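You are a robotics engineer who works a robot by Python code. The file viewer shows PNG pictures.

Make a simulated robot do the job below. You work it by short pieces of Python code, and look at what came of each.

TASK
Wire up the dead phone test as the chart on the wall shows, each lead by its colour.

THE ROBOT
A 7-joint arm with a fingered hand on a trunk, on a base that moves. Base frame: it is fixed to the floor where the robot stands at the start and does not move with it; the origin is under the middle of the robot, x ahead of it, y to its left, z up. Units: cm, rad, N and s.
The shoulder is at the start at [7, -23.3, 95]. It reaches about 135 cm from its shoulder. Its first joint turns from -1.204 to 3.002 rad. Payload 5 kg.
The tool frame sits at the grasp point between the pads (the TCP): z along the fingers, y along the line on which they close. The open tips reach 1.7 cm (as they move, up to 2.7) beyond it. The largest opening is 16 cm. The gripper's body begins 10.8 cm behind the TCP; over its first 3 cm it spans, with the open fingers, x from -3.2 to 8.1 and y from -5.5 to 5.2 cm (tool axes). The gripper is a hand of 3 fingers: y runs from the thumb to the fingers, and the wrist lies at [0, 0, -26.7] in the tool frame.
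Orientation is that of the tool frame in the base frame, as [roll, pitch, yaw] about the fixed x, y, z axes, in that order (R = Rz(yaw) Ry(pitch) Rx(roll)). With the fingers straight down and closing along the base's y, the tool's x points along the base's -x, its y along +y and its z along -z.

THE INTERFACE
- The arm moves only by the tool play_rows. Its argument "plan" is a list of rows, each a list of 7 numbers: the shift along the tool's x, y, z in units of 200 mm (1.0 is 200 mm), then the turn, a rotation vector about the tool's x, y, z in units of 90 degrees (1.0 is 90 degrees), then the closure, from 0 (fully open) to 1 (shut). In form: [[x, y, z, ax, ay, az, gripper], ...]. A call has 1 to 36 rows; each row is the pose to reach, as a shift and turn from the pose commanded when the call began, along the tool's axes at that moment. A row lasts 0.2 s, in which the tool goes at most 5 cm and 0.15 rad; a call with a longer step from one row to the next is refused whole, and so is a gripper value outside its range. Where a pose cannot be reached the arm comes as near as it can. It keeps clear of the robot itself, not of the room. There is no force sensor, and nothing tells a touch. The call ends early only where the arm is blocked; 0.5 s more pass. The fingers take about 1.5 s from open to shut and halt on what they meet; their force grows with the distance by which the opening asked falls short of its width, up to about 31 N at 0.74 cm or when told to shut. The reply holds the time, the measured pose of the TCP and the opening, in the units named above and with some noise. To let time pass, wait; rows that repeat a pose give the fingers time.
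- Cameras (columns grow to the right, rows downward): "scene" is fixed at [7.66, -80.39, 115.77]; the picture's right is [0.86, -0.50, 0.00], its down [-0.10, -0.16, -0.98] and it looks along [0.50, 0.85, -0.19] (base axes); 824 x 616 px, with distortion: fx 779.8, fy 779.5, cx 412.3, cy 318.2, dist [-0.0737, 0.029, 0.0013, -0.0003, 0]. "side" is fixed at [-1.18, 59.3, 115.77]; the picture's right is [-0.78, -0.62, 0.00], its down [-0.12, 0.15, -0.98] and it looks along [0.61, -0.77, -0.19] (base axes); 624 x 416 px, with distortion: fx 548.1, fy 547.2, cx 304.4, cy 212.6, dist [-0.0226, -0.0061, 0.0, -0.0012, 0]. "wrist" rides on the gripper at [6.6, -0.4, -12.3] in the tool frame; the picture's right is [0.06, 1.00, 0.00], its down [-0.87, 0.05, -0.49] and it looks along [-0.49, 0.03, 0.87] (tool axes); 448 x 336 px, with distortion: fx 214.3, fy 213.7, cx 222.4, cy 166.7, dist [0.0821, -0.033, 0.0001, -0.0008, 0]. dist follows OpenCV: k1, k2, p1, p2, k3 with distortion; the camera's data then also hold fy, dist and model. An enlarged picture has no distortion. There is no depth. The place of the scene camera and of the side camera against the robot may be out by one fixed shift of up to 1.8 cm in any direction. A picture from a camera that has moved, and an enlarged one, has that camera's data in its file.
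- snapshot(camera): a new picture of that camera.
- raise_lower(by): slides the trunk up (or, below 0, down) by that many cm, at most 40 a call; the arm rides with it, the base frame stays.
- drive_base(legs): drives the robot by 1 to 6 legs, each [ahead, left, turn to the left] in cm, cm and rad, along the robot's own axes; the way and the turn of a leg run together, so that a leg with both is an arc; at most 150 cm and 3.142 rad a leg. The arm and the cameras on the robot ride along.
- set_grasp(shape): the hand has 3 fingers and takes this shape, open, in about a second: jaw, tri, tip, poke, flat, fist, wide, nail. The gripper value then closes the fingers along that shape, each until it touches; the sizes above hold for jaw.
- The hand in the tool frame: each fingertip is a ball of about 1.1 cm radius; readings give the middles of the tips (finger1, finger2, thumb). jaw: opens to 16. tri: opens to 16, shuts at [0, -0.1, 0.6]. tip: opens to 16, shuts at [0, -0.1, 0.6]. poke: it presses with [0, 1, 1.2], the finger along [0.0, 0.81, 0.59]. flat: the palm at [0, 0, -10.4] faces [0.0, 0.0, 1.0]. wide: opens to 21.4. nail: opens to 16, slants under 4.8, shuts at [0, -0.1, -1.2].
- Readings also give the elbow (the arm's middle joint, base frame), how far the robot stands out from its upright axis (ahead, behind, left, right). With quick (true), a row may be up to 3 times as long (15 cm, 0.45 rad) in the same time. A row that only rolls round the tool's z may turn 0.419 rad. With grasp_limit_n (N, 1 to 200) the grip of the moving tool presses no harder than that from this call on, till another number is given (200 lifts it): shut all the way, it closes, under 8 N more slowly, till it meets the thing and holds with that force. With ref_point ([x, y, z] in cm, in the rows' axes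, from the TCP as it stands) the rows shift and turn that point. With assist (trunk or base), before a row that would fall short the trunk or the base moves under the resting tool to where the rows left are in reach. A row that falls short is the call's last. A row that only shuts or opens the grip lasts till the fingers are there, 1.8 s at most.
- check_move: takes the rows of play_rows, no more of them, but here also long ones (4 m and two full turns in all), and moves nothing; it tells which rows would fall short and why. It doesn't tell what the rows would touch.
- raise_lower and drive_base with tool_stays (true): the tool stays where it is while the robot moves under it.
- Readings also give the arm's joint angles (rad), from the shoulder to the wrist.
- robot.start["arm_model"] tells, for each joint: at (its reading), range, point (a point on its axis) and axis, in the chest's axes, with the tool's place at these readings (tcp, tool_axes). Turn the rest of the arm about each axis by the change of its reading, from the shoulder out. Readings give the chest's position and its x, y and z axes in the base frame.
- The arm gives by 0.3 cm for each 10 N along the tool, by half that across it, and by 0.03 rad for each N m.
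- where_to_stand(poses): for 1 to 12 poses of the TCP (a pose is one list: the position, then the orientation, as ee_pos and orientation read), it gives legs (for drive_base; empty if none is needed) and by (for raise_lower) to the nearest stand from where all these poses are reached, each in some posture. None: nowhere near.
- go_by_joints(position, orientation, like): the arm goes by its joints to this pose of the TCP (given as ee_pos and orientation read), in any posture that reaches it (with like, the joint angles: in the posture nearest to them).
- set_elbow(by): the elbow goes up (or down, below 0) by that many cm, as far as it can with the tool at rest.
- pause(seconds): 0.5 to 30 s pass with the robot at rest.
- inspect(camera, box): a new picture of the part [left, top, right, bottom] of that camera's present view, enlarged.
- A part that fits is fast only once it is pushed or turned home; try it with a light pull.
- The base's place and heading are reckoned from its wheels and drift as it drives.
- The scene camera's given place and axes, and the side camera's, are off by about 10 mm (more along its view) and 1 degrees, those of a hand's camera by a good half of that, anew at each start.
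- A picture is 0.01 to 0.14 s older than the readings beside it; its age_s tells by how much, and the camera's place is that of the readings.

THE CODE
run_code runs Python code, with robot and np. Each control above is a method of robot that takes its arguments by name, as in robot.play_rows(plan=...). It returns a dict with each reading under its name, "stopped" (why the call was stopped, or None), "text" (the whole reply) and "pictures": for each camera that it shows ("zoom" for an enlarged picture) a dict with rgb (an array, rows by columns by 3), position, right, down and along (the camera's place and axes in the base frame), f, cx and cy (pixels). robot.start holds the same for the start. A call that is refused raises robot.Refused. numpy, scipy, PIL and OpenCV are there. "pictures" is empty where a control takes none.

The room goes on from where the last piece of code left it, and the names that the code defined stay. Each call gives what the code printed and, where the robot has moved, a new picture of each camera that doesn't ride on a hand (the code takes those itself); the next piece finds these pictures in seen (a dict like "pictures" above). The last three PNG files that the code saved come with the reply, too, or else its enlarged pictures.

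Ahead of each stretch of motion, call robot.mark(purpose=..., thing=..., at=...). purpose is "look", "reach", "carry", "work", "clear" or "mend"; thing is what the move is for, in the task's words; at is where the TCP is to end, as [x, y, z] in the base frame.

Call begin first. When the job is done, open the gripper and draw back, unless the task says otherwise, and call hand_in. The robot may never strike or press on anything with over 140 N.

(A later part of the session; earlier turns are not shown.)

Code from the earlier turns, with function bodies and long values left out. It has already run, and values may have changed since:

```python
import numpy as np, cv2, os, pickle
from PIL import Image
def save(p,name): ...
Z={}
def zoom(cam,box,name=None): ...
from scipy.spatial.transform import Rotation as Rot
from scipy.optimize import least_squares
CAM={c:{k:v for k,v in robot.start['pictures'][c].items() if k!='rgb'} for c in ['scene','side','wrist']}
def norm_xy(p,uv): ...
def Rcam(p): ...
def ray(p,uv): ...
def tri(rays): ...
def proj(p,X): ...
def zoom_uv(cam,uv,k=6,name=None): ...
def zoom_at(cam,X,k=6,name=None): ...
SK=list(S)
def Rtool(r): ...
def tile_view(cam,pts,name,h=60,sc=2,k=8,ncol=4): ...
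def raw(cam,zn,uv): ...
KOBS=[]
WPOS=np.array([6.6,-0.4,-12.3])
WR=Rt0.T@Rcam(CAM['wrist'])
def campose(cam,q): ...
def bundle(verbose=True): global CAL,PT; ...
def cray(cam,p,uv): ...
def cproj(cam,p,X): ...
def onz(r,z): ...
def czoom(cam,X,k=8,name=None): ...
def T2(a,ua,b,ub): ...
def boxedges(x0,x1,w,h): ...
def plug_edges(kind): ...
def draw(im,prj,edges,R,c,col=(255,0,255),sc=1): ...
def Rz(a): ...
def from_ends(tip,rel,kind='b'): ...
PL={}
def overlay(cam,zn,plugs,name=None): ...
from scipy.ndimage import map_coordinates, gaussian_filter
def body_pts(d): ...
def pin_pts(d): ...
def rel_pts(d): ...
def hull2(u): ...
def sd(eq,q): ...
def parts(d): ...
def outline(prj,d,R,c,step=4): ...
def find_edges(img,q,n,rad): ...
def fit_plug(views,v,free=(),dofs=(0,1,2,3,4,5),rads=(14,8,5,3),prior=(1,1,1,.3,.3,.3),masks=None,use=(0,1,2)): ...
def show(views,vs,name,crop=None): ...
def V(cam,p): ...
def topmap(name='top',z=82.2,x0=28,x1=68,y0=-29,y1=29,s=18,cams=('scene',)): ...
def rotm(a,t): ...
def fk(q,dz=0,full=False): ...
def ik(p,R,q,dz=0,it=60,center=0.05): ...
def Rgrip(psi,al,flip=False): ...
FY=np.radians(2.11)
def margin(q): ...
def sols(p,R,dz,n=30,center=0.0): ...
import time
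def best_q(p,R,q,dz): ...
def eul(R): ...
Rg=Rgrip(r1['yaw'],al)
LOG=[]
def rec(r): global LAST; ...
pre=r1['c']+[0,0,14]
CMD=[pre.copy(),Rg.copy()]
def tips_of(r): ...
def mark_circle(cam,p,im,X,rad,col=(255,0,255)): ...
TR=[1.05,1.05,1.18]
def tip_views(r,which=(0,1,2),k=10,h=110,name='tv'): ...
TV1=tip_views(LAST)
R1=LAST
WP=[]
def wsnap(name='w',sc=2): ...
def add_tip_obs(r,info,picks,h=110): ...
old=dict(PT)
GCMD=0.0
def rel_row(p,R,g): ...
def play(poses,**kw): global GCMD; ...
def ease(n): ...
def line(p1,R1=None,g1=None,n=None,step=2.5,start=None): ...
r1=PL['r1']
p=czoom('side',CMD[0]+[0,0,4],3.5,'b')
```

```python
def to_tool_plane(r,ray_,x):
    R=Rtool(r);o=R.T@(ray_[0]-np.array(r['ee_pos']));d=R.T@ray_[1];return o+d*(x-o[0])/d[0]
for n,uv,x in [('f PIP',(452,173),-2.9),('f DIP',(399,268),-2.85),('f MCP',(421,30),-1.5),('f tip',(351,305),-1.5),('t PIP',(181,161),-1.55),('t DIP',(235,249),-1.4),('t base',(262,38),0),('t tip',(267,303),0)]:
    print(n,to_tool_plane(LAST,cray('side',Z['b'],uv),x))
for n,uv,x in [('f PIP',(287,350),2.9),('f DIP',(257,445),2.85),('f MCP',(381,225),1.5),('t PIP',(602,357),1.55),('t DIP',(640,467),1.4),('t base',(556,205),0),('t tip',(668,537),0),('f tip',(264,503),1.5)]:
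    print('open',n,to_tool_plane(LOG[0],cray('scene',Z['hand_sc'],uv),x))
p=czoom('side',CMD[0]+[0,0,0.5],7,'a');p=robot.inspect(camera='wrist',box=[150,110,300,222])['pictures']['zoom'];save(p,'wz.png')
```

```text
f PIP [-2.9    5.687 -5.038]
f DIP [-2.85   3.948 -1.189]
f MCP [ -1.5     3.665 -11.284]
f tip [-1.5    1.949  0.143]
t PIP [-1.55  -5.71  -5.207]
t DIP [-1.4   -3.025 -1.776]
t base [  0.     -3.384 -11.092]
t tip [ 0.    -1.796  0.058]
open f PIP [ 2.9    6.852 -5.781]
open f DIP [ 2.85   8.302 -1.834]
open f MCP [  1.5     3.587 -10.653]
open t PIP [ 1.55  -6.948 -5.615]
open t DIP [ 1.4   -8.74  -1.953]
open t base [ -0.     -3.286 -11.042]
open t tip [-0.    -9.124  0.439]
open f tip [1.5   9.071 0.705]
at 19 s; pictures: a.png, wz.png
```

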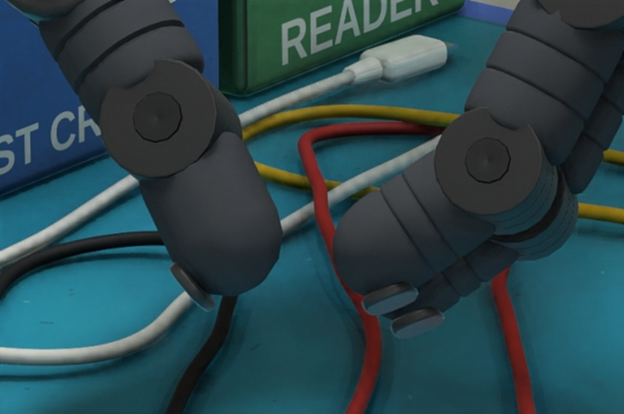

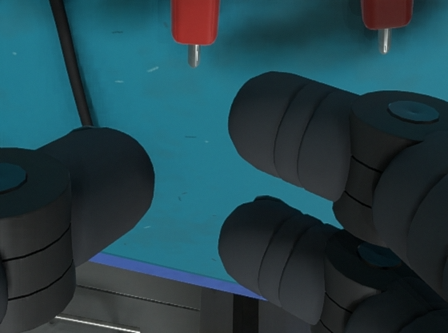

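```python
TZ=float(np.mean([PT[k+'tip'][2] for k in('k1','k2','r1','r2','y1','y2')])-0.61);print('TZ',TZ)
def Rpinch(psi,al,phi=26,roll=0):
    return Rz(psi)@Rot.from_euler('x',np.radians(roll)).as_matrix()@Rgrip(0,np.radians(al))@Rz(np.radians(phi))
PINCH=np.array([0.75,-0.05,0.55])
def hand_geo(w,w2=None,slant=0.0):
    """spheres (tool frame): rows x,y,z,r,label"""
    out=[];w2=w if w2 is None else w2
    def chain(x,tip,mcp,l1,l2,l3,sg,r,lab):
        tip=np.array(tip);dd=np.array([-sg*np.sin(slant),np.cos(slant)]);dip=tip-l3*dd;v=dip-mcp;D=np.linalg.norm(v);u=v/D
        a=(D*D+l1*l1-l2*l2)/(2*D);h=np.sqrt(max(l1*l1-a*a,0));n=np.array([u[1],-u[0]])*sg;pip=mcp+a*u+h*n
        for A,B,rr,l in((tip,dip,r,'d'),(dip,pip,r+0.08,'m'),(pip,mcp,r+0.15,'p')):
            for t in np.linspace(0,1,6): q=A+(B-A)*t;out.append((x,q[0],q[1],rr,lab+l))
        for J,rr in((dip,r+0.15),(pip,r+0.25)):
            for an in np.linspace(0,2*np.pi,12,endpoint=False):
                for s in(-1,1): out.append((x+s*(r+0.25),J[0]+rr*np.cos(an),J[1]+rr*np.sin(an),0.02,lab+'drum'))
        do=np.array([sg*np.cos(slant),np.sin(slant)])
        for s in(-0.42,0.42):
            q=tip+do*(r-0.02)+dd*0.85;out.append((x+s,q[0],q[1],0.18,lab+'nail'))
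    chain(1.5,(1.1+w/2,0.6),np.array([3.6,-11.]),6.2,4.2,2.6,1,1.05,'f1')
    chain(-1.5,(1.1+w2/2,0.6),np.array([3.6,-11.]),6.2,4.2,2.6,1,1.05,'f2')
    chain(0,(-1.2-w/2,0.5),np.array([-3.3,-11.05]),6.4,4.2,2.4,-1,1.17,'t')
    for x in(-1.7,1.7):
        for y in(-3.8,0,3.8):
            for z in(-12.3,-15): out.append((x,y,z,1.8,'palm'))
    out.append((7.0,-0.4,-13.2,2.0,'cam'))
    for z in(-19,-22,-26.7): out.append((0,0,z,4.2,'wrist'))
    return np.array([o[:4] for o in out]),[o[4] for o in out]
FO=PT['mi'].copy();FR=Rz(FY)
def toF(X): return (np.asarray(X)-FO)@FR
yF={k:toF(PT[k])[1] for k in SK}
BOX={'supply':(yF['sg']-5.8,yF['sg']+5.8,10.4),'meter':(yF['mi']-5.8,yF['mi']+5.8,5.9),'cradle':(yF['c-']-5.8,yF['c-']+5.8,3.45),'reader':(yF['rp']-7.5,yF['rp']+2.7,3.45)}
def sdbox(P_,lo,hi):
    q=np.maximum(np.array(lo)-P_,P_-np.array(hi));return np.linalg.norm(np.maximum(q,0),axis=1)+np.minimum(q.max(1),0)
def clear(p,R,w,w2=None,plugged=(),slant=0.0):
    G,lab=hand_geo(w,w2,slant);X=G[:,:3]@R.T+p;F=toF(X);res={}
    D={'table':X[:,2]-TZ}
    for k,(a,b,h) in BOX.items(): D[k]=sdbox(F,(0,a,-5),(14,b,h))
    for i,y in enumerate((yF['sg']+2.6,yF['sg']-2.6)):
        q=np.c_[np.hypot(F[:,1]-y,F[:,2]-5.13)-1.12,-1.25-F[:,0]];D['knob%d'%(i+1)]=np.linalg.norm(np.maximum(q,0),axis=1)+np.minimum(q.max(1),0)
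    for k in plugged: D['plug '+k]=np.minimum(sdbox(F,(-2.6,yF[k]-0.62,-0.62),(0,yF[k]+0.62,0.62)),sdbox(F,(-4.5,yF[k]-0.3,-0.3),(0,yF[k]+0.3,0.3)))
    for k,d in D.items():
        d=d-G[:,3];i=d.argmin()
        if d[i]<1.5: res[k]=(round(float(d[i]),2),lab[i])
    return res
def pinch_pose(c,psi,al,ag=-0.9,h=0.55,phi=26,roll=0):
    R=Rpinch(psi,al,phi,roll);return c+Rz(psi)@np.array([ag,0,h])-R@PINCH,R
qn=np.array(LAST['joint angles'])
for a_ in(45,52,58):
    print('--- pick',a_)
    q=qn.copy()
    for k in('r1','r2','k1','k2','y1','y2'):
        psi=PL[k]['yaw']%(2*np.pi);p,R=pinch_pose(PL[k]['c'],psi,a_);q,e=ik(p,R,q,40,80)
        print(k,q,round(e,2),round(margin(q),2),fk(q,40,True)[2][3],clear(p,R,1.6))
for a_,dep in((50,0.6),(64,1.39)):
    print('--- insert',a_);q=np.array([1.7,0.1,-2.2,2.1,-1.1,-0.7,1.95])
    for k,nb in(('mi',()),('s+',('mi',)),('mo',('mi',)),('c+',('mo',)),('s-',('s+',)),('c-',('c+',))):
        c=PT[k]+FR@np.array([dep-2.69,0,0]);p,R=pinch_pose(c,FY,a_);q,e=ik(p,R,q,40,80)
        print(k,q,round(e,2),round(margin(q),2),fk(q,40,True)[2][3],clear(p,R,0.75,0,nb))
```

```text
TZ 82.0694291131235
--- pick 45
r1 [ 1.111  0.758 -1.561  2.106 -0.913  0.125 -0.374] 0.0 0.41 [ 45.913 -59.233 115.64 ] {'table': (-0.34, 'tnail')}
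r2 [ 1.194  0.735 -1.65   2.092 -0.992  0.26  -0.553] 0.0 0.42 [ 48.001 -58.238 118.336] {'table': (-0.34, 'tnail')}
k1 [ 1.195  0.47  -1.617  1.91  -0.941  0.197 -0.389] 0.0 0.52 [ 55.128 -45.426 115.671] {'table': (-0.34, 'tnail')}
k2 [ 1.128  0.559 -1.582  2.045 -0.927  0.088 -0.323] 0.0 0.47 [ 51.845 -49.951 113.577] {'table': (-0.33, 'tnail')}
y1 [ 1.625  0.425 -2.203  2.013 -1.246  0.545 -1.477] 0.0 0.22 [ 59.493 -43.746 135.483] {'table': (-0.33, 'tnail')}
y2 [ 1.651  0.471 -2.249  2.012 -1.278  0.529 -1.579] 0.0 0.19 [ 58.444 -46.201 136.641] {'table': (-0.33, 'tnail')}
--- pick 52
r1 [ 1.047  0.789 -1.523  2.064 -0.864  0.232 -0.446] 0.0 0.45 [ 43.691 -60.562 113.883] {'table': (-0.35, 'tnail')}
r2 [ 1.139  0.757 -1.616  2.038 -0.971  0.374 -0.62 ] 0.0 0.48 [ 46.391 -59.17  116.517] {'table': (-0.35, 'tnail')}
k1 [ 1.13   0.5   -1.573  1.87  -0.914  0.292 -0.457] 0.0 0.55 [ 53.237 -46.974 113.048] {'table': (-0.35, 'tnail')}
k2 [ 1.054  0.595 -1.529  2.007 -0.893  0.183 -0.402] 0.0 0.51 [ 49.381 -51.704 110.956] {'table': (-0.35, 'tnail')}
y1 [ 1.62   0.367 -2.254  1.929 -1.264  0.677 -1.547] 0.0 0.2 [ 60.551 -40.791 135.136] {'table': (-0.34, 'tnail')}
y2 [ 1.646  0.404 -2.304  1.928 -1.296  0.658 -1.648] 0.0 0.17 [ 59.815 -42.854 136.328] {'table': (-0.35, 'tnail')}
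--- pick 58
r1 [ 0.999  0.807 -1.501  2.024 -0.821  0.33  -0.498] 0.0 0.49 [ 42.133 -61.298 112.576] {'table': (-0.34, 'tnail')}
r2 [ 1.096  0.767 -1.594  1.989 -0.955  0.474 -0.671] 0.0 0.51 [ 45.291 -59.593 115.077] {'table': (-0.35, 'tnail')}
k1 [ 1.079  0.518 -1.541  1.832 -0.891  0.379 -0.509] 0.0 0.58 [ 51.744 -47.863 111.013] {'table': (-0.35, 'tnail'), 'meter': (0.59, 'wrist')}
k2 [ 0.995  0.616 -1.491  1.971 -0.865  0.271 -0.461] 0.0 0.54 [ 47.471 -52.724 108.964] {'table': (-0.34, 'tnail')}
y1 [ 1.615  0.311 -2.308  1.857 -1.283  0.791 -1.617] 0.0 0.18 [ 61.422 -37.851 134.717] {'table': (-0.34, 'tnail')}
y2 [ 1.64   0.34  -2.361  1.856 -1.316  0.771 -1.718] 0.0 0.15 [ 60.918 -39.591 135.883] {'table': (-0.34, 'tnail')}
--- insert 50
mi [ 1.768 -0.163 -2.362  2.212 -1.466 -0.92   3.002] 3.2 0.0 [ 61.476 -11.619 143.026] {'meter': (-0.04, 'f2nail')}
s+ [ 1.775 -0.308 -2.299  2.093 -1.466 -0.797  3.002] 2.46 0.0 [ 59.112  -3.65  143.103] {'supply': (-0.05, 'f2nail'), 'knob2': (0.34, 'f2drum')}
mo [ 1.766 -0.104 -2.395  2.256 -1.466 -0.976  3.002] 3.11 0.0 [ 62.104 -14.959 142.927] {'meter': (-0.04, 'f2nail'), 'plug mi': (0.09, 'f1nail')}
c+ [ 1.763 -0.024 -2.449  2.309 -1.466 -1.06   3.002] 2.61 0.0 [ 62.644 -19.599 142.715] {'cradle': (-0.02, 'f2nail')}
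s- [ 1.777 -0.401 -2.257  1.998 -1.466 -0.73   3.002] 1.78 0.0 [ 57.008   1.283 142.857] {'supply': (-0.06, 'f2nail'), 'knob1': (0.34, 'f2drum')}
c- [ 1.761  0.031 -2.492  2.342 -1.466 -1.122  3.002] 1.97 0.0 [ 62.792 -22.797 142.543] {'cradle': (-0.03, 'f2nail'), 'plug c+': (0.08, 'f1nail')}
--- insert 64
mi [ 1.753 -0.181 -2.457  2.124 -1.466 -1.083  3.002] 13.63 0.0 [ 61.47  -10.889 141.905] {'meter': (-0.26, 'f2nail')}
s+ [ 1.767 -0.358 -2.401  1.997 -1.466 -0.92   3.002] 12.77 0.0 [ 58.28   -1.267 142.232] {'supply': (-0.28, 'f2nail'), 'meter': (1.35, 'tnail'), 'knob2': (0.21, 'f2d')}
mo [ 1.747 -0.109 -2.488  2.169 -1.466 -1.155  3.002] 13.51 0.0 [ 62.275 -14.944 141.642] {'meter': (-0.26, 'f2nail'), 'cradle': (1.36, 'tnail'), 'plug mi': (0.09, 'f1nail')}
c+ [ 1.739 -0.012 -2.538  2.222 -1.466 -1.26   3.002] 12.9 0.0 [ 62.897 -20.559 141.171] {'meter': (1.06, 'f1nail'), 'cradle': (-0.25, 'f2nail')}
s- [ 1.758 -0.401 -2.352  1.938 -1.466 -0.897  3.002] 12.14 0.0 [ 57.291   1.061 141.678] {'supply': (-0.29, 'f2nail'), 'knob1': (0.24, 'f2d')}
c- [ 1.737  0.054 -2.566  2.254 -1.466 -1.32   3.002] 12.17 0.0 [ 62.975 -24.339 141.019] {'cradle': (-0.25, 'f2nail'), 'plug c+': (0.08, 'f1nail')}
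at 19 s; pictures: none, as the robot has not moved
```

```python
for a_ in (50,68):
  for bx,dz in((0,40),(0,58),(-25,40),(-25,58)):
    c=PT['mi']+FR@np.array([-1.5,0,0]);p,R=pinch_pose(c,FY,a_)
    s=sols(p-[bx,0,0],R,dz,30);s.sort(key=lambda q:q[0]);print(a_,bx,dz,len(s))
    for q in s[::max(1,len(s)//4)]: print('    ',q,round(margin(q),2),fk(q,dz,True)[2][3]+[bx,0,0])
def fpose(c,psi,al=0,ag=-0.7,h=0.5,phi=20,roll=0,flip=False):
    R=Rz(psi)@Rot.from_euler('x',np.radians(roll)).as_matrix()@Rgrip(0,np.radians(al),flip)@Rz(np.radians(-phi if flip else phi))
    pin=np.array([0.75 if flip else -0.75,-0.05,0.55])
    return c+Rz(psi)@Rot.from_euler('x',np.radians(roll)).as_matrix()@np.array([ag,0,h])-R@pin,R
p,R=fpose(np.zeros(3),0,phi=-20);print('check',(np.array([[1.5,1.48,.6],[-1.5,1.48,.6],[0,-1.58,.5]])@R.T+p))
p,R=fpose(np.zeros(3),0,phi=20);print('check',(np.array([[1.5,1.48,.6],[-1.5,1.48,.6],[0,-1.58,.5]])@R.T+p))
```

```text
50 0 40 8
     [-0.208 -0.401 -0.606  2.236  1.228 -0.836 -2.282] 0.0 [-0.429  0.531 84.44 ]
     [-0.133 -0.302 -0.68   2.23   1.361 -0.866 -2.255] 0.1 [ 2.915 -4.407 82.017]
     [ 0.304  0.238 -0.775  2.236 -1.241 -1.801  0.862] 0.21 [ 26.114 -34.002  82.985]
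     [ 1.444  0.216 -2.405  2.237  1.213 -1.797  0.068] 0.16 [ 61.643 -32.9   125.108]
50 0 58 16
     [-0.396 -0.4   -0.354  1.989  0.553 -0.658 -1.774] 0.0 [ -9.447  -0.284 104.236]
     [-0.153  0.029 -0.762  1.967  0.952 -0.814 -1.465] 0.43 [  1.166 -22.386  96.888]
     [ 1.086  0.383 -2.039  1.996 -0.348 -1.533  1.211] 0.47 [ 53.461 -41.203 126.508]
     [ 1.141  0.275 -2.361  1.962  1.016 -1.549  0.166] 0.2 [ 55.702 -36.06  127.592]
50 -25 40 14
     [ 0.226 -0.401 -0.32   1.788  0.979 -0.982 -2.   ] 0.0 [-3.017 -0.313 85.725]
     [ 0.359 -0.049 -0.666  1.782  1.037 -1.197 -1.567] 0.35 [  4.509 -18.273  83.502]
     [ 0.481  0.157 -0.877  1.8    0.851 -1.325 -1.11 ] 0.56 [ 10.037 -29.283  86.392]
     [ 0.779  0.391 -1.063  1.818 -0.612 -1.368  0.566] 0.64 [ 20.709 -41.72   98.317]
     [ 1.281  0.388 -1.639  1.782 -1.044 -1.128  1.509] 0.42 [ 33.14  -41.117 119.334]
50 -25 58 15
     [ 0.093 -0.401 -0.167  1.579  0.515 -0.735 -1.668] 0.0 [ -9.461  -0.831 101.979]
     [ 0.094 -0.4   -0.169  1.578  0.515 -0.736 -1.666] 0.0 [ -9.448  -0.92  101.942]
     [ 0.21  -0.029 -0.586  1.573  0.58  -0.911 -1.155] 0.37 [ -3.216 -19.612  98.667]
     [ 0.512  0.305 -1.099  1.587  0.393 -1.098 -0.385] 0.71 [ 10.253 -37.008 106.108]
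     [ 0.664  0.378 -1.294  1.594  0.225 -1.139 -0.035] 0.78 [ 15.834 -40.708 111.328]
68 0 40 13
     [-0.477 -0.401 -0.478  2.222  0.476 -0.521 -1.819] 0.0 [-13.395   0.189  87.993]
     [-0.463 -0.377 -0.494  2.222  0.506 -0.524 -1.81 ] 0.02 [-13.03   -1.003  87.258]
     [-0.167  0.01  -0.844  2.205  1.037 -0.61  -1.662] 0.31 [  0.152 -21.114  79.04 ]
     [ 0.627  0.376 -1.298  2.186 -1.426 -2.007  1.555] 0.0 [ 39.307 -40.616  92.094]
     [ 1.04   0.408 -1.801  2.214 -0.798 -1.911  1.417] 0.1 [ 52.318 -42.261 107.286]
68 0 58 17
     [-0.501 -0.401 -0.252  1.922  0.18  -0.252 -1.6  ] 0.0 [-14.404  -0.546 106.08 ]
     [-0.259  0.06  -0.734  1.899  0.747 -0.371 -1.289] 0.46 [ -4.65  -24.184  97.806]
     [-0.071  0.224 -1.01   1.879  1.007 -0.476 -1.157] 0.46 [  5.112 -32.709  97.389]
     [ 0.246  0.344 -1.44   1.845  1.347 -0.66  -1.012] 0.12 [ 20.679 -38.797 100.48 ]
     [ 1.299  0.051 -2.556  1.923 -0.042 -1.783  1.464] 0.01 [ 60.321 -24.13  134.739]
68 -25 40 15
     [ 0.039 -0.401 -0.26   1.834  0.465 -0.641 -1.681] 0.0 [-12.338  -0.513  83.722]
     [ 0.154 -0.104 -0.546  1.822  0.678 -0.743 -1.414] 0.3 [ -6.259 -15.597  80.351]
     [ 0.932  0.417 -1.668  1.796  0.989 -1.215 -0.436] 0.48 [ 24.276 -42.654 103.055]
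     [ 1.325  0.401 -2.07   1.837  0.409 -1.371  0.494] 0.5 [ 33.001 -42.244 120.236]
     [ 1.486  0.315 -2.144  1.839 -0.364 -1.374  1.344] 0.42 [ 36.046 -37.745 128.233]
68 -25 58 15
     [-0.012 -0.401 -0.107  1.558  0.224 -0.343 -1.544] 0.0 [-14.831  -1.036 101.28 ]
     [ 0.012 -0.269 -0.266  1.553  0.339 -0.374 -1.401] 0.13 [-13.649  -7.485  99.027]
     [ 0.203  0.094 -0.77   1.529  0.651 -0.547 -0.966] 0.5 [ -3.978 -25.984  98.4  ]
     [ 0.282  0.171 -0.918  1.522  0.72  -0.611 -0.849] 0.57 [ -0.231 -29.946  99.846]
     [ 1.107  0.291 -2.175  1.519  0.747 -1.2    0.314] 0.39 [ 29.996 -36.503 126.492]
check [[-3.338  0.668  0.45 ]
 [-0.519  1.694  0.45 ]
 [-0.881 -1.694  0.55 ]]
check [[-2.291  2.207  0.45 ]
 [ 0.528  1.181  0.45 ]
 [-1.928 -1.181  0.55 ]]
at 19 s; pictures: none, as the robot has not moved
```

```python
def track(poses,q,bx,dz):
    worst=0;mm=9;Q=[]
    for p,R in poses:
        q,e=ik(p-[bx,0,0],R,q,dz,22,0.08);worst=max(worst,e);mm=min(mm,margin(q));Q.append(q)
    return q,worst,mm,Q
def job_path(k,s,a0=52,a1=70):
    psi=PL[k]['yaw']%(2*np.pi);c0=PL[k]['c'];c1=PT[s]+FR@np.array([-2.2,0,0]);out=[]
    for t in np.linspace(0,1,12): out.append(pinch_pose(c0*(1-t)+c1*t+[0,0,4*np.sin(np.pi*t)],psi*(1-t)+FY*t,a0))
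    for t in np.linspace(0,1,4)[1:]: out.append(pinch_pose(c1+FR@np.array([0.9*t,0,0]),FY,a0+(a1-a0)*t))
    return out
t0=time.time()
for bx,dz in((0,57),(-15,57),(-25,40),(-25,50)):
    print(bx,dz);q=qn.copy()
    for k,s in(('r1','mi'),('r2','s+'),('y2','mo'),('y1','c+'),('k1','s-'),('k2','c-')):
        pa=job_path(k,s);q,e=ik(pa[0][0]-[bx,0,0],pa[0][1],qn,dz,60,0.08)
        q2,w,mm,Q=track(pa,q,bx,dz)
        print('  ',k,s,'err %.1f margin %.2f'%(w,mm),q,'->',Q[11],q2,fk(q2,dz,True)[2][3]+[bx,0,0])
print(time.time()-t0)
```

```text
0 57
   r1 mi err 0.0 margin 0.35 [ 0.837  0.701 -1.53   1.794 -0.84   0.206 -0.727] -> [-0.033  0.166 -0.963  1.977  1.113 -0.852 -1.364] [-0.14   0.177 -0.917  1.891  0.922 -0.404 -1.2  ] [  1.535 -30.295  96.274]
   r2 s+ err 0.0 margin 0.31 [ 0.937  0.666 -1.642  1.763 -0.96   0.316 -0.887] -> [-0.056 -0.018 -0.963  1.868  1.151 -0.759 -1.472] [-0.117  0.035 -0.973  1.784  0.981 -0.355 -1.267] [  2.616 -22.2    95.758]
   y2 mo err 0.0 margin 0.16 [ 1.368  0.344 -2.299  1.638 -1.309  0.513 -1.785] -> [ 0.048  0.298 -1.058  2.01   1.15  -0.921 -1.248] [-0.126  0.256 -0.926  1.924  0.925 -0.434 -1.146] [  2.385 -34.681  96.922]
   y1 c+ err 0.0 margin 0.18 [ 1.351  0.304 -2.266  1.639 -1.286  0.533 -1.7  ] -> [ 0.107  0.446 -1.123  2.054  1.112 -0.972 -1.09 ] [-0.098  0.376 -0.951  1.962  0.935 -0.472 -1.055] [  3.991 -41.116  98.537]
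   k1 s- err 0.0 margin 0.27 [ 0.939  0.43  -1.6    1.602 -0.907  0.264 -0.735] -> [-0.039 -0.133 -1.002  1.752  1.19  -0.701 -1.491] [-0.078 -0.069 -1.036  1.669  1.045 -0.323 -1.28 ] [  4.589 -16.231  96.078]
   k2 c- err 0.0 margin 0.33 [ 0.86   0.53  -1.558  1.739 -0.866  0.163 -0.691] -> [ 0.06   0.505 -1.047  2.084  0.994 -0.967 -1.01 ] [-0.094  0.451 -0.948  1.985  0.92  -0.486 -0.992] [  4.385 -45.074 100.001]
-15 57
   r1 mi err 0.0 margin 0.39 [ 0.995  0.57  -1.579  1.471 -0.897  0.425 -0.792] -> [ 0.547  0.393 -1.39   1.775  0.817 -1.18  -0.529] [ 0.389  0.325 -1.328  1.668  1.075 -0.727 -0.786] [ 13.535 -37.792 101.883]
   r2 s+ err 0.0 margin 0.28 [ 1.098  0.524 -1.73   1.43  -1.001  0.556 -0.986] -> [ 0.639  0.251 -1.527  1.666  0.926 -1.249 -0.521] [ 0.415  0.174 -1.374  1.555  1.15  -0.735 -0.839] [ 15.301 -29.435 100.966]
   y2 mo err 0.0 margin 0.08 [ 1.416  0.153 -2.452  1.234 -1.384  0.766 -2.102] -> [ 0.579  0.475 -1.417  1.815  0.711 -1.181 -0.39 ] [ 0.431  0.401 -1.384  1.701  1.074 -0.754 -0.715] [ 14.88  -41.863 103.861]
   y1 c+ err 0.0 margin 0.11 [ 1.41   0.121 -2.422  1.243 -1.36   0.791 -2.015] -> [ 0.536  0.562 -1.343  1.858  0.598 -1.139 -0.328] [ 0.433  0.493 -1.38   1.744  1.026 -0.748 -0.646] [ 14.197 -46.678 105.674]
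   k1 s- err 0.0 margin 0.21 [ 1.083  0.293 -1.673  1.232 -0.952  0.526 -0.851] -> [ 0.705  0.134 -1.615  1.562  0.915 -1.306 -0.429] [ 0.528  0.064 -1.543  1.424  1.249 -0.835 -0.772] [ 20.473 -23.19  103.283]
   k2 c- err 0.0 margin 0.52 [ 1.01   0.416 -1.604  1.415 -0.911  0.401 -0.773] -> [ 0.435  0.594 -1.198  1.881  0.526 -1.089 -0.368] [ 0.38   0.544 -1.297  1.772  0.951 -0.712 -0.627] [ 11.529 -49.296 105.868]
-25 40
   r1 mi err 0.0 margin 0.37 [ 1.27   0.565 -1.63   1.477 -0.94   0.599 -0.635] -> [ 0.861  0.431 -1.196  1.839 -0.592 -1.356  0.674] [ 1.435  0.345 -2.195  1.834  0.238 -1.398  0.788] [ 35.127 -39.458 125.363]
   r2 s+ err 0.0 margin 0.44 [ 1.38   0.51  -1.802  1.434 -1.025  0.768 -0.863] -> [ 0.888  0.286 -1.242  1.747 -0.569 -1.418  0.681] [ 1.368  0.229 -2.046  1.746 -0.094 -1.445  0.997] [ 36.013 -32.807 122.003]
   y2 mo err 2.4 margin 0.00 [ 1.678  0.093 -2.566  1.265 -1.466  0.994 -2.245] -> [ 0.878  0.495 -1.206  1.867 -0.639 -1.314  0.735] [ 1.427  0.402 -2.234  1.856  0.474 -1.362  0.579] [ 34.012 -42.574 124.999]
   y1 c+ err 0.9 margin 0.00 [ 1.668  0.034 -2.566  1.233 -1.466  1.064 -2.206] -> [ 0.881  0.586 -1.207  1.904 -0.624 -1.256  0.73 ] [ 1.223  0.548 -2.037  1.87   0.831 -1.232  0.038] [ 28.192 -49.716 116.346]
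   k1 s- err 0.0 margin 0.49 [ 1.342  0.277 -1.732  1.218 -0.973  0.732 -0.72 ] -> [ 0.909  0.168 -1.284  1.653 -0.493 -1.451  0.64 ] [ 1.304  0.128 -1.958  1.649 -0.146 -1.467  0.971] [ 35.816 -27.028 118.659]
   k2 c- err 0.0 margin 0.53 [ 1.278  0.412 -1.645  1.422 -0.939  0.587 -0.615] -> [ 0.845  0.643 -1.165  1.925 -0.579 -1.22   0.659] [ 1.073  0.64  -1.84   1.89   0.821 -1.137 -0.117] [ 23.029 -53.987 111.421]
-25 50
   r1 mi err 0.0 margin 0.47 [ 1.161  0.502 -1.638  1.324 -0.939  0.587 -0.772] -> [ 0.752  0.428 -1.329  1.733  0.147 -1.251  0.07 ] [ 0.901  0.377 -1.795  1.627  0.998 -1.086 -0.288] [ 23.518 -40.594 110.943]
   r2 s+ err 0.0 margin 0.43 [ 1.265  0.444 -1.817  1.275 -1.032  0.747 -0.994] -> [ 0.804  0.289 -1.409  1.641  0.199 -1.306  0.082] [ 1.021  0.213 -1.967  1.529  0.982 -1.233 -0.121] [ 28.724 -31.793 114.572]
   y2 mo err 2.6 margin 0.00 [ 1.513  0.062 -2.566  1.088 -1.466  0.941 -2.29 ] -> [ 0.765  0.493 -1.329  1.764  0.057 -1.224  0.165] [ 0.888  0.441 -1.771  1.663  0.965 -1.053 -0.274] [ 22.185 -43.994 111.239]
   y1 c+ err 1.5 margin 0.00 [ 1.503  0.008 -2.566  1.06  -1.466  1.004 -2.246] -> [ 0.739  0.571 -1.282  1.798  0.006 -1.177  0.184] [ 0.823  0.532 -1.67   1.707  0.899 -0.981 -0.288] [ 18.667 -48.58  110.363]
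   k1 s- err 0.0 margin 0.48 [ 1.238  0.205 -1.759  1.039 -0.984  0.735 -0.863] -> [ 0.834  0.168 -1.453  1.544  0.213 -1.334  0.106] [ 1.066  0.088 -2.017  1.442  0.85  -1.313  0.054] [ 30.491 -24.918 116.259]
   k2 c- err 0.0 margin 0.52 [ 1.172  0.352 -1.659  1.265 -0.944  0.576 -0.758] -> [ 0.674  0.612 -1.193  1.816  0.    -1.139  0.124] [ 0.748  0.59  -1.558  1.733  0.835 -0.921 -0.309] [ 15.262 -51.445 109.151]
10.266137599945068
at 19 s; pictures: none, as the robot has not moved
```

```python
def check(poses):
    r=robot.check_move(plan=[rel_row(p,R,GCMD) for p,R in poses]);print(r['text']);return r
r=check(job_path('r1','mi'));print(r.keys())
```

```text
every row is in reach
fingertips at the last pose, as now bent (base frame): [[61.7, 7.1, 87.2], [62.7, 5.8, 89.8], [61.5, 3.0, 87.0]]
dict_keys(['stopped', 'text', 'every row is in reach', 'fingertips at the last pose, as now bent (base frame)', 'pictures'])
at 19 s; pictures: scene, side
```

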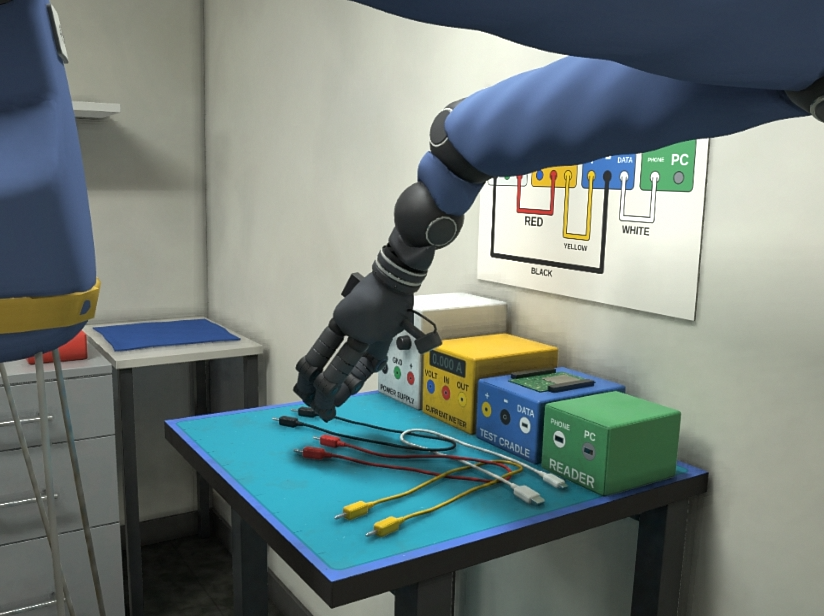

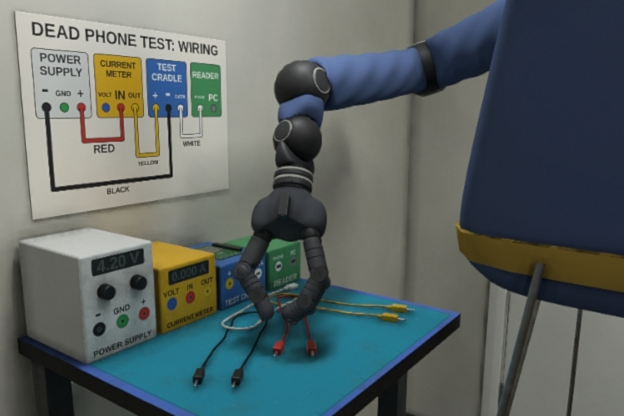

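```python
robot.mark(purpose='reach',thing='red lead, first plug',at=[float(v) for v in pinch_pose(r1['c'],r1['yaw'],52)[0]])
rec(robot.raise_lower(by=17,tool_stays=True))
rec(robot.set_grasp(shape='jaw'));GCMD=0.0
AL=52
p,R=pinch_pose(r1['c']+[0,0,3.0],r1['yaw'],AL)
g=1-1.9/16
L=line(p,R,None,n=12)
rows=[(a,b,g) for a,b,_ in L]
play(rows)
TV3=tip_views(LAST,h=130);R3=LAST
p=czoom('scene',CMD[0]+[0,0,1],4,'a');p=czoom('side',CMD[0]+[0,0,1],4.5,'b')
```

```text
t 22.6 stopped None pos [46.15, 4.31, 87.94] ori [-3.142, 0.531, -1.083] w 2.49
  tips [[1.43, 2.36, 0.63], [-1.5, 2.31, 0.57], [-0.04, -2.42, 0.49]] 
  q [1.176, 0.597, -1.847, 2.025, -0.845, -0.15, -0.805] elbow [51.21, -51.73, 132.09] trunk [-91.0, 3.0] base [0.36, -0.04, -0.003]
t 23.4 stopped None pos [46.14, 4.25, 88.05] ori [-3.142, 0.531, -1.083] w 15.96
  tips [[1.5, 8.8, 0.66], [-1.52, 8.79, 0.73], [-0.05, -8.95, 0.59]] 
  q [1.178, 0.597, -1.845, 2.025, -0.845, -0.152, -0.805] elbow [51.45, -52.35, 132.47] trunk [-91.0, 3.0] base [0.36, -0.04, -0.003]
t 26.4 stopped None pos [46.8, 3.49, 87.08] ori [2.629, 0.792, -1.75] w 1.8
  tips [[1.55, 1.61, 0.52], [-1.62, 1.54, 0.55], [-0.03, -1.89, 0.32]] 
  q [1.005, 0.716, -1.73, 1.869, -0.698, 0.236, -0.621] elbow [44.44, -57.38, 127.33] trunk [-91.0, 3.0] base [0.36, -0.04, -0.003]
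  err [-0.091 -0.058 -0.038] rot err [ 0.005 -0.     0.005]
at 26 s; pictures: scene, side, tv.png, a.png, b.png
```

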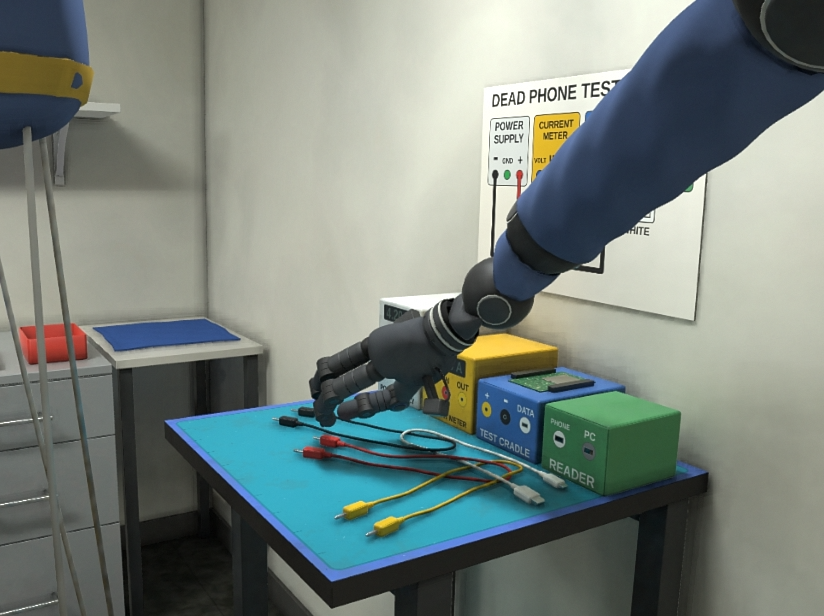

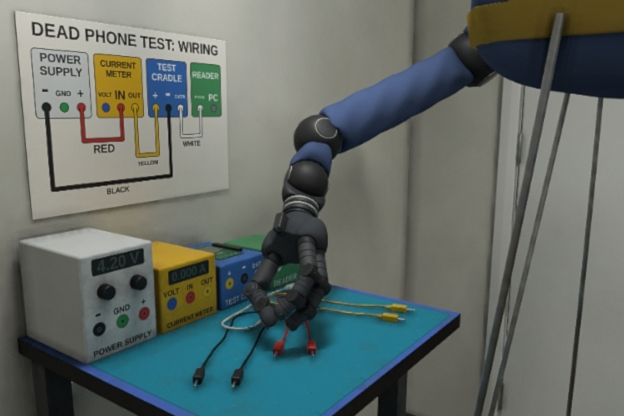

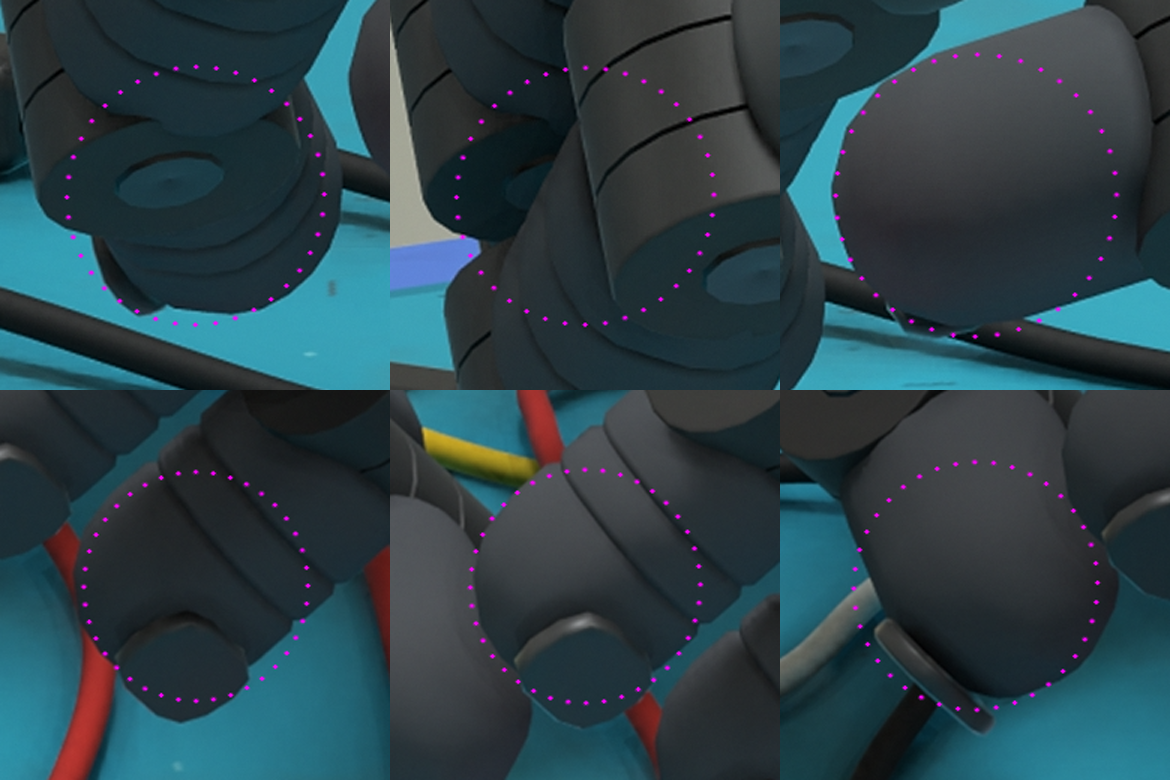

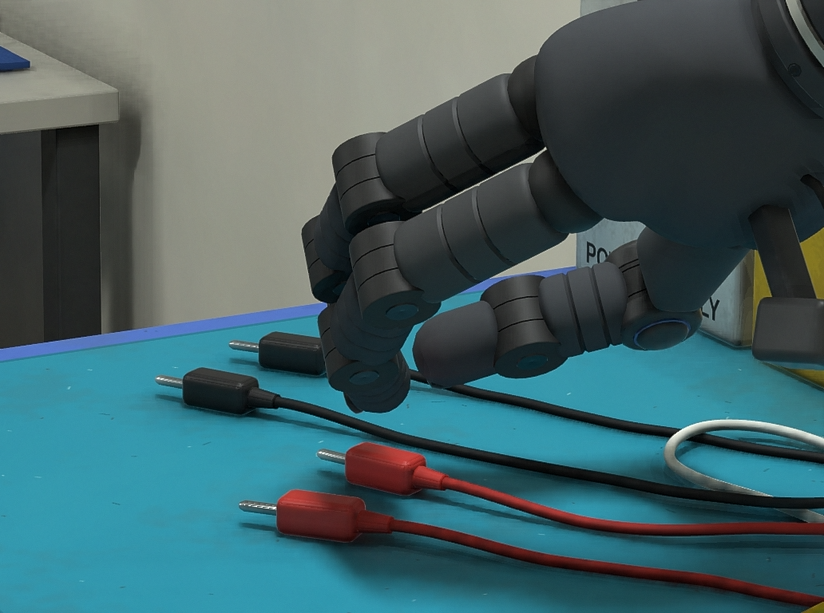

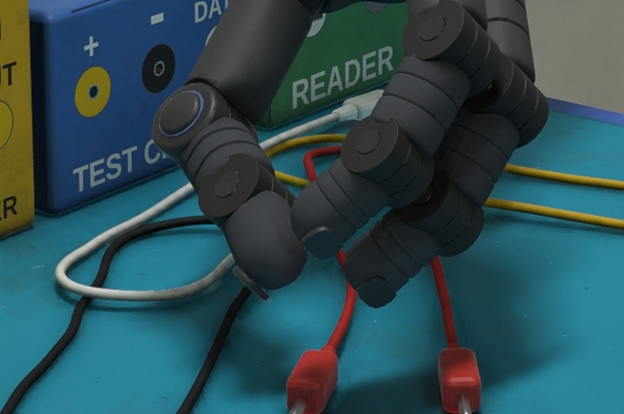

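```python
def hand_geo(w,w2=None,slant=None):
    out=[];w2=w if w2 is None else w2
    def chain(x,tip,mcp,l1,l2,l3,sg,r,lab,slant):
        tip=np.array(tip);dd=np.array([-sg*np.sin(slant),np.cos(slant)]);dip=tip-l3*dd;v=dip-mcp;D=np.linalg.norm(v);u=v/D
        a=(D*D+l1*l1-l2*l2)/(2*D);h=np.sqrt(max(l1*l1-a*a,0));n=np.array([u[1],-u[0]])*sg;pip=mcp+a*u+h*n
        for A,B,rr,l in((tip,dip,r,'d'),(dip,pip,r+0.08,'m'),(pip,mcp,r+0.15,'p')):
            for t in np.linspace(0,1,6): q=A+(B-A)*t;out.append((x,q[0],q[1],rr,lab+l))
        for J,rr in((dip,r+0.08),(pip,r+0.2)):
            for an in np.linspace(0,2*np.pi,12,endpoint=False):
                for s in(-1,1): out.append((x+s*(r+0.2),J[0]+rr*np.cos(an),J[1]+rr*np.sin(an),0.02,lab+'drum'))
        do=np.array([sg*np.cos(slant),np.sin(slant)])
        for s in(-0.4,0.4):
            q=tip+do*(r-0.05)+dd*0.85;out.append((x+s,q[0],q[1],0.15,lab+'nail'))
    sf,stt=(np.radians(55),np.radians(32)) if slant is None else slant
    chain(1.5,(1.1+w/2,0.55),np.array([3.6,-11.]),6.2,4.2,2.6,1,1.03,'f1',sf)
    chain(-1.5,(1.1+w2/2,0.55),np.array([3.6,-11.]),6.2,4.2,2.6,1,1.03,'f2',sf)
    chain(0,(-1.2-w/2,0.45),np.array([-3.3,-11.05]),6.4,4.2,2.4,-1,1.15,'t',stt)
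    for x in(-1.7,1.7):
        for y in(-3.8,0,3.8):
            for z in(-12.3,-15): out.append((x,y,z,1.8,'palm'))
    for dx in(-.6,.6):
        for dy in(-.8,.8):
            for dz_ in(-.6,.6): out.append((7.1+dx,-0.4+dy,-13.2+dz_,0.8,'cam'))
    for z in(-19,-22,-26.7): out.append((0,0,z,4.2,'wrist'))
    return np.array([o[:4] for o in out]),[o[4] for o in out]
_clear=clear
def clear(p,R,w,w2=None,plugged=(),slant=None): return _clear(p,R,w,w2,plugged,slant)
def lows(p,R,w,w2=None,slant=None):
    G,lab=hand_geo(w,w2,slant);z=(G[:,:3]@R.T+p)[:,2]-G[:,3]-TZ;d={}
    for l,v in zip(lab,z): d[l]=min(d.get(l,99),round(float(v),2))
    return sorted(d.items(),key=lambda t:t[1])[:7]
PINCH=np.array([0.75,-0.05,0.5]);AL=56
p,R=pinch_pose(r1['c'],r1['yaw'],AL,ag=-0.85,h=1.05)
print(lows(p,R,1.9));print(lows(p,R,0.75,0))
for a_,dep in((56,0.65),(66,1.0),(75,1.39)):
    print(a_,clear(*pinch_pose(PT['mi']+FR@np.array([dep-2.69,0,0]),FY,a_,ag=-0.85,h=0.65),0.75,0))
play(line(p,R,None,n=5))
def views3(X,k=8,ks=None,wk=3):
    a=czoom('scene',X,k);b=czoom('side',X,ks or k)
    wp=wrist_cam(LAST);u=proj(wp,X)[0];w=zoom_uv('wrist',u,wk)
    return a,b,w
def wrist_cam(r):
    p=dict(CAM['wrist']);R=Rtool(r);p['position']=np.array(r['ee_pos'])+R@WPOS;Rc=R@WR;p['right'],p['down'],p['along']=Rc.T;return p
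def sheet(ims,name='s'):
    a,b,w=[i if isinstance(i,np.ndarray) else i['rgb'] for i in ims]
    W=max(b.shape[1],w.shape[1]);right=np.vstack([np.pad(i,((0,0),(0,W-i.shape[1]),(0,0))) for i in(b,w)])
    H=max(a.shape[0],right.shape[0])
    Image.fromarray(np.hstack([np.pad(i,((0,H-i.shape[0]),(0,0),(0,0))) for i in(a,right)])).save(name+'.png')
vv=views3(r1['c']+[0,0,0.5],9);sheet(vv)
```

```text
[('tnail', 0.13), ('tdrum', 0.32), ('td', 0.34), ('f1nail', 0.62), ('f1d', 0.81), ('tm', 0.93), ('f1drum', 1.77)]
[('tnail', 0.34), ('f1nail', 0.41), ('tdrum', 0.53), ('td', 0.54), ('f1d', 0.6), ('tm', 1.14), ('f1drum', 1.56)]
56 {'meter': (0.05, 'f2nail')}
66 {'meter': (0.02, 'f2nail')}
75 {'table': (1.18, 'cam'), 'meter': (-0.03, 'f2nail')}
t 28.0 stopped None pos [46.71, 3.62, 84.59] ori [2.567, 0.839, -1.801] w 1.82
  tips [[1.53, 1.96, 0.6], [-1.48, 2.06, 0.63], [-0.02, -2.11, 0.5]] 
  q [0.963, 0.703, -1.735, 1.794, -0.658, 0.312, -0.675] elbow [43.61, -56.67, 125.46] trunk [-91.0, 3.0] base [0.36, -0.04, -0.003]
  err [-0.167  0.046  0.002] rot err [-0.002 -0.001 -0.001]
at 28 s; pictures: scene, side, s.png
```

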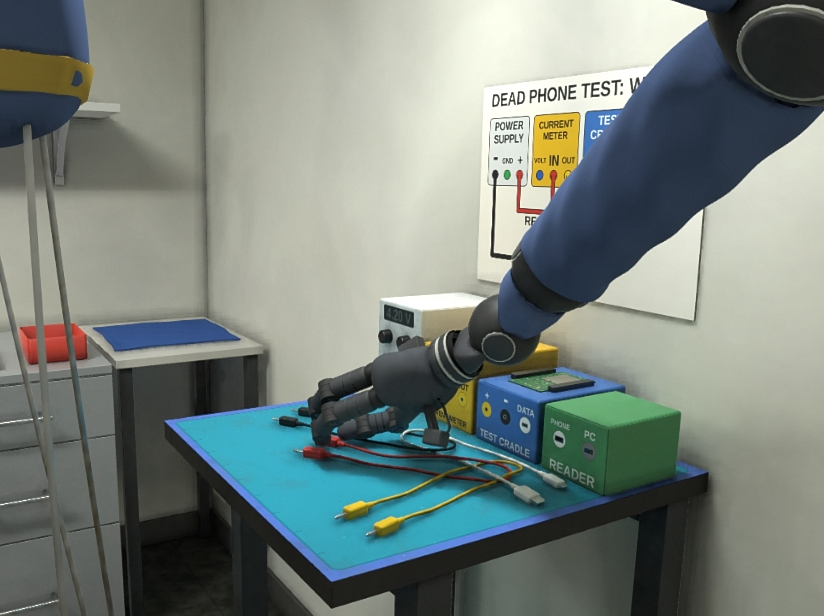

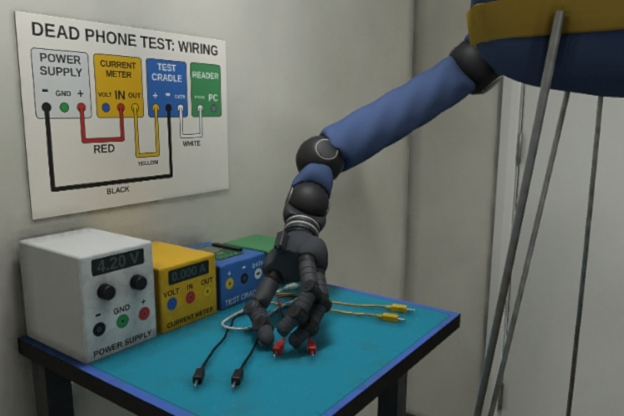

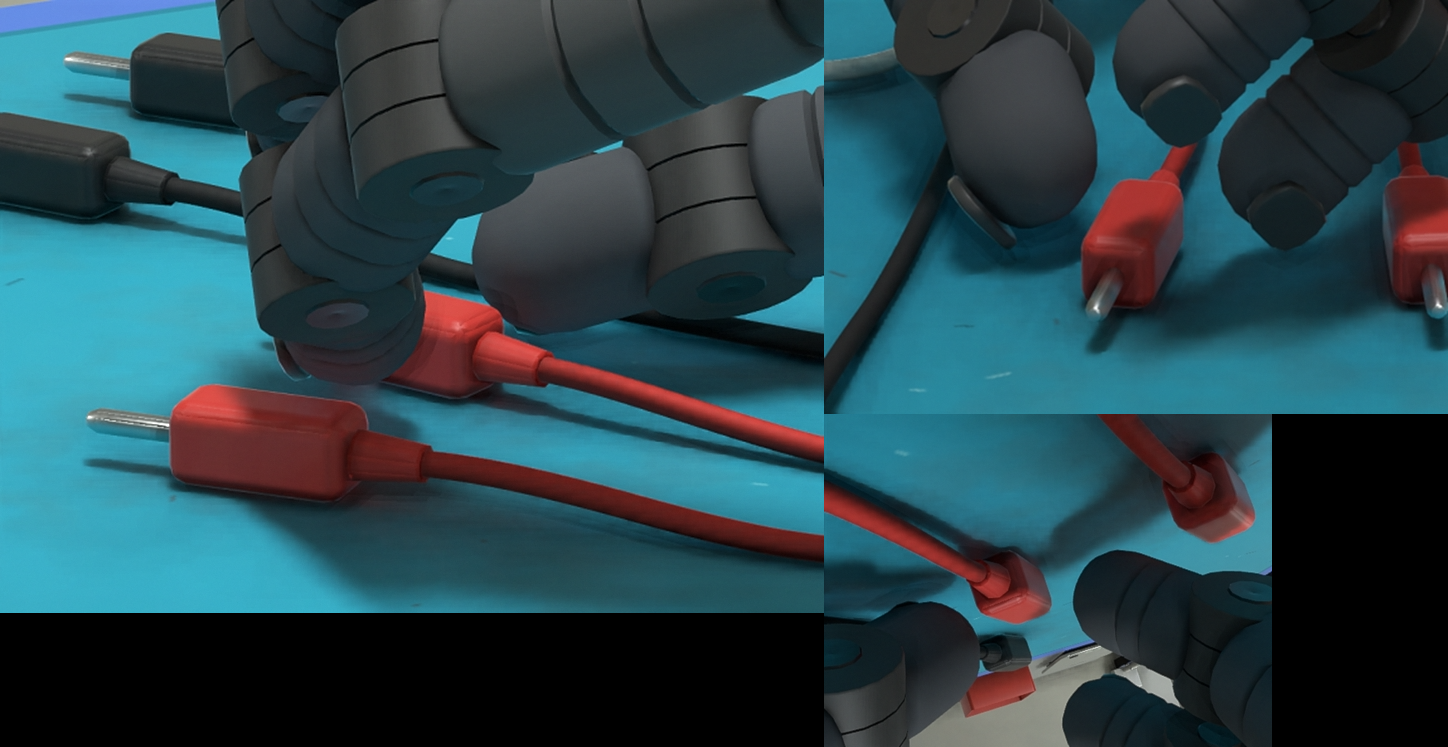

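```python
def fit_ball(cam,p,X,rad,sect,name=None):
    """sect: list of (a0,a1) degrees in image (0=right, 90=down). returns nxy centre, radius(cm)"""
    Rc,pc,fs=CAL[cam];X=X.copy();dist=np.linalg.norm(X-pc);img=gaussian_filter(np.sqrt(p['rgb'].astype(float))*16,(0.8,0.8,0))
    a=np.radians(np.concatenate([np.arange(s,e,3) for s,e in sect]));r_=rad
    for srch in(16,8,4):
        d=(X-pc)/dist;e1=np.cross(d,[0,0,1]);e1/=np.linalg.norm(e1);e2=np.cross(d,e1)
        q=cproj(cam,p,X+r_*(np.outer(np.cos(a),e1)+np.outer(np.sin(a),e2)));c=cproj(cam,p,X)[0];n=(q-c)/np.linalg.norm(q-c,axis=1)[:,None]
        e,g=find_edges(img,q,n,srch);D=np.array([cray(cam,p,u)[1] for u in e]);xy=np.c_[D@e1,D@e2]/(D@d)[:,None]*dist
        s=least_squares(lambda x:np.r_[np.hypot(*(xy-x[:2]).T)-x[2],(x[2]-rad)*1.5],[0,0,r_],loss='cauchy',f_scale=0.02)
        X=X+s.x[0]*e1+s.x[1]*e2;r_=s.x[2]
    return X,r_,e
T=tips_of(LAST);ims=[vv[0]['rgb'].copy(),vv[1]['rgb'].copy(),vv[2]['rgb']];FB={}
for cam,vi,i,rad,sect in(('scene',0,2,1.12,[(80,130),(150,260)]),('side',1,2,1.12,[(-20,100),(150,175)]),('scene',0,0,1.0,[(-10,110)]),('side',1,0,1.0,[(140,230),(30,50)]),('side',1,1,1.0,[(140,230),(30,50)])):
    X,r_,e=fit_ball(cam,vv[vi],T[i],rad,sect);FB[cam,i]=X;print(cam,i,X-T[i],r_)
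    for u in e: cv2.circle(ims[vi],tuple(np.round(u).astype(int)),1,(255,0,255),-1)
for i in(0,2):
    X,e=tri([(CAL[c][1],(FB[c,i]-CAL[c][1])/np.linalg.norm(FB[c,i]-CAL[c][1])) for c in('scene','side')])
    print(i,X,e,'vs reading',X-T[i],'plug frame',Rz(r1['yaw']).T@(X-r1['c']),'reading plug frame',Rz(r1['yaw']).T@(T[i]-r1['c']))
sheet(ims)
```

```text
scene 2 [-0.029 -0.023 -0.101] 1.0569377374544948
side 2 [-0.024 -0.039  0.029] 1.1550167811361574
scene 0 [ 0.108 -0.055 -0.016] 0.9941944781244776
side 0 [ 0.012 -0.014  0.042] 1.0297728281623961
side 1 [0.085 0.035 0.07 ] 1.0368414255202791
0 [44.547  2.568 83.824] [0.004468826333301672, 0.004468826333295762] vs reading [ 0.085 -0.1   -0.003] plug frame [-0.674  2.247  1.143] reading plug frame [-0.546  2.275  1.146]
2 [48.415  4.352 83.522] [0.054863441935969315, 0.054863441935991755] vs reading [-0.024 -0.073 -0.036] plug frame [-0.907 -2.006  0.841] reading plug frame [-0.854 -2.062  0.877]
at 28 s; pictures: s.png
```

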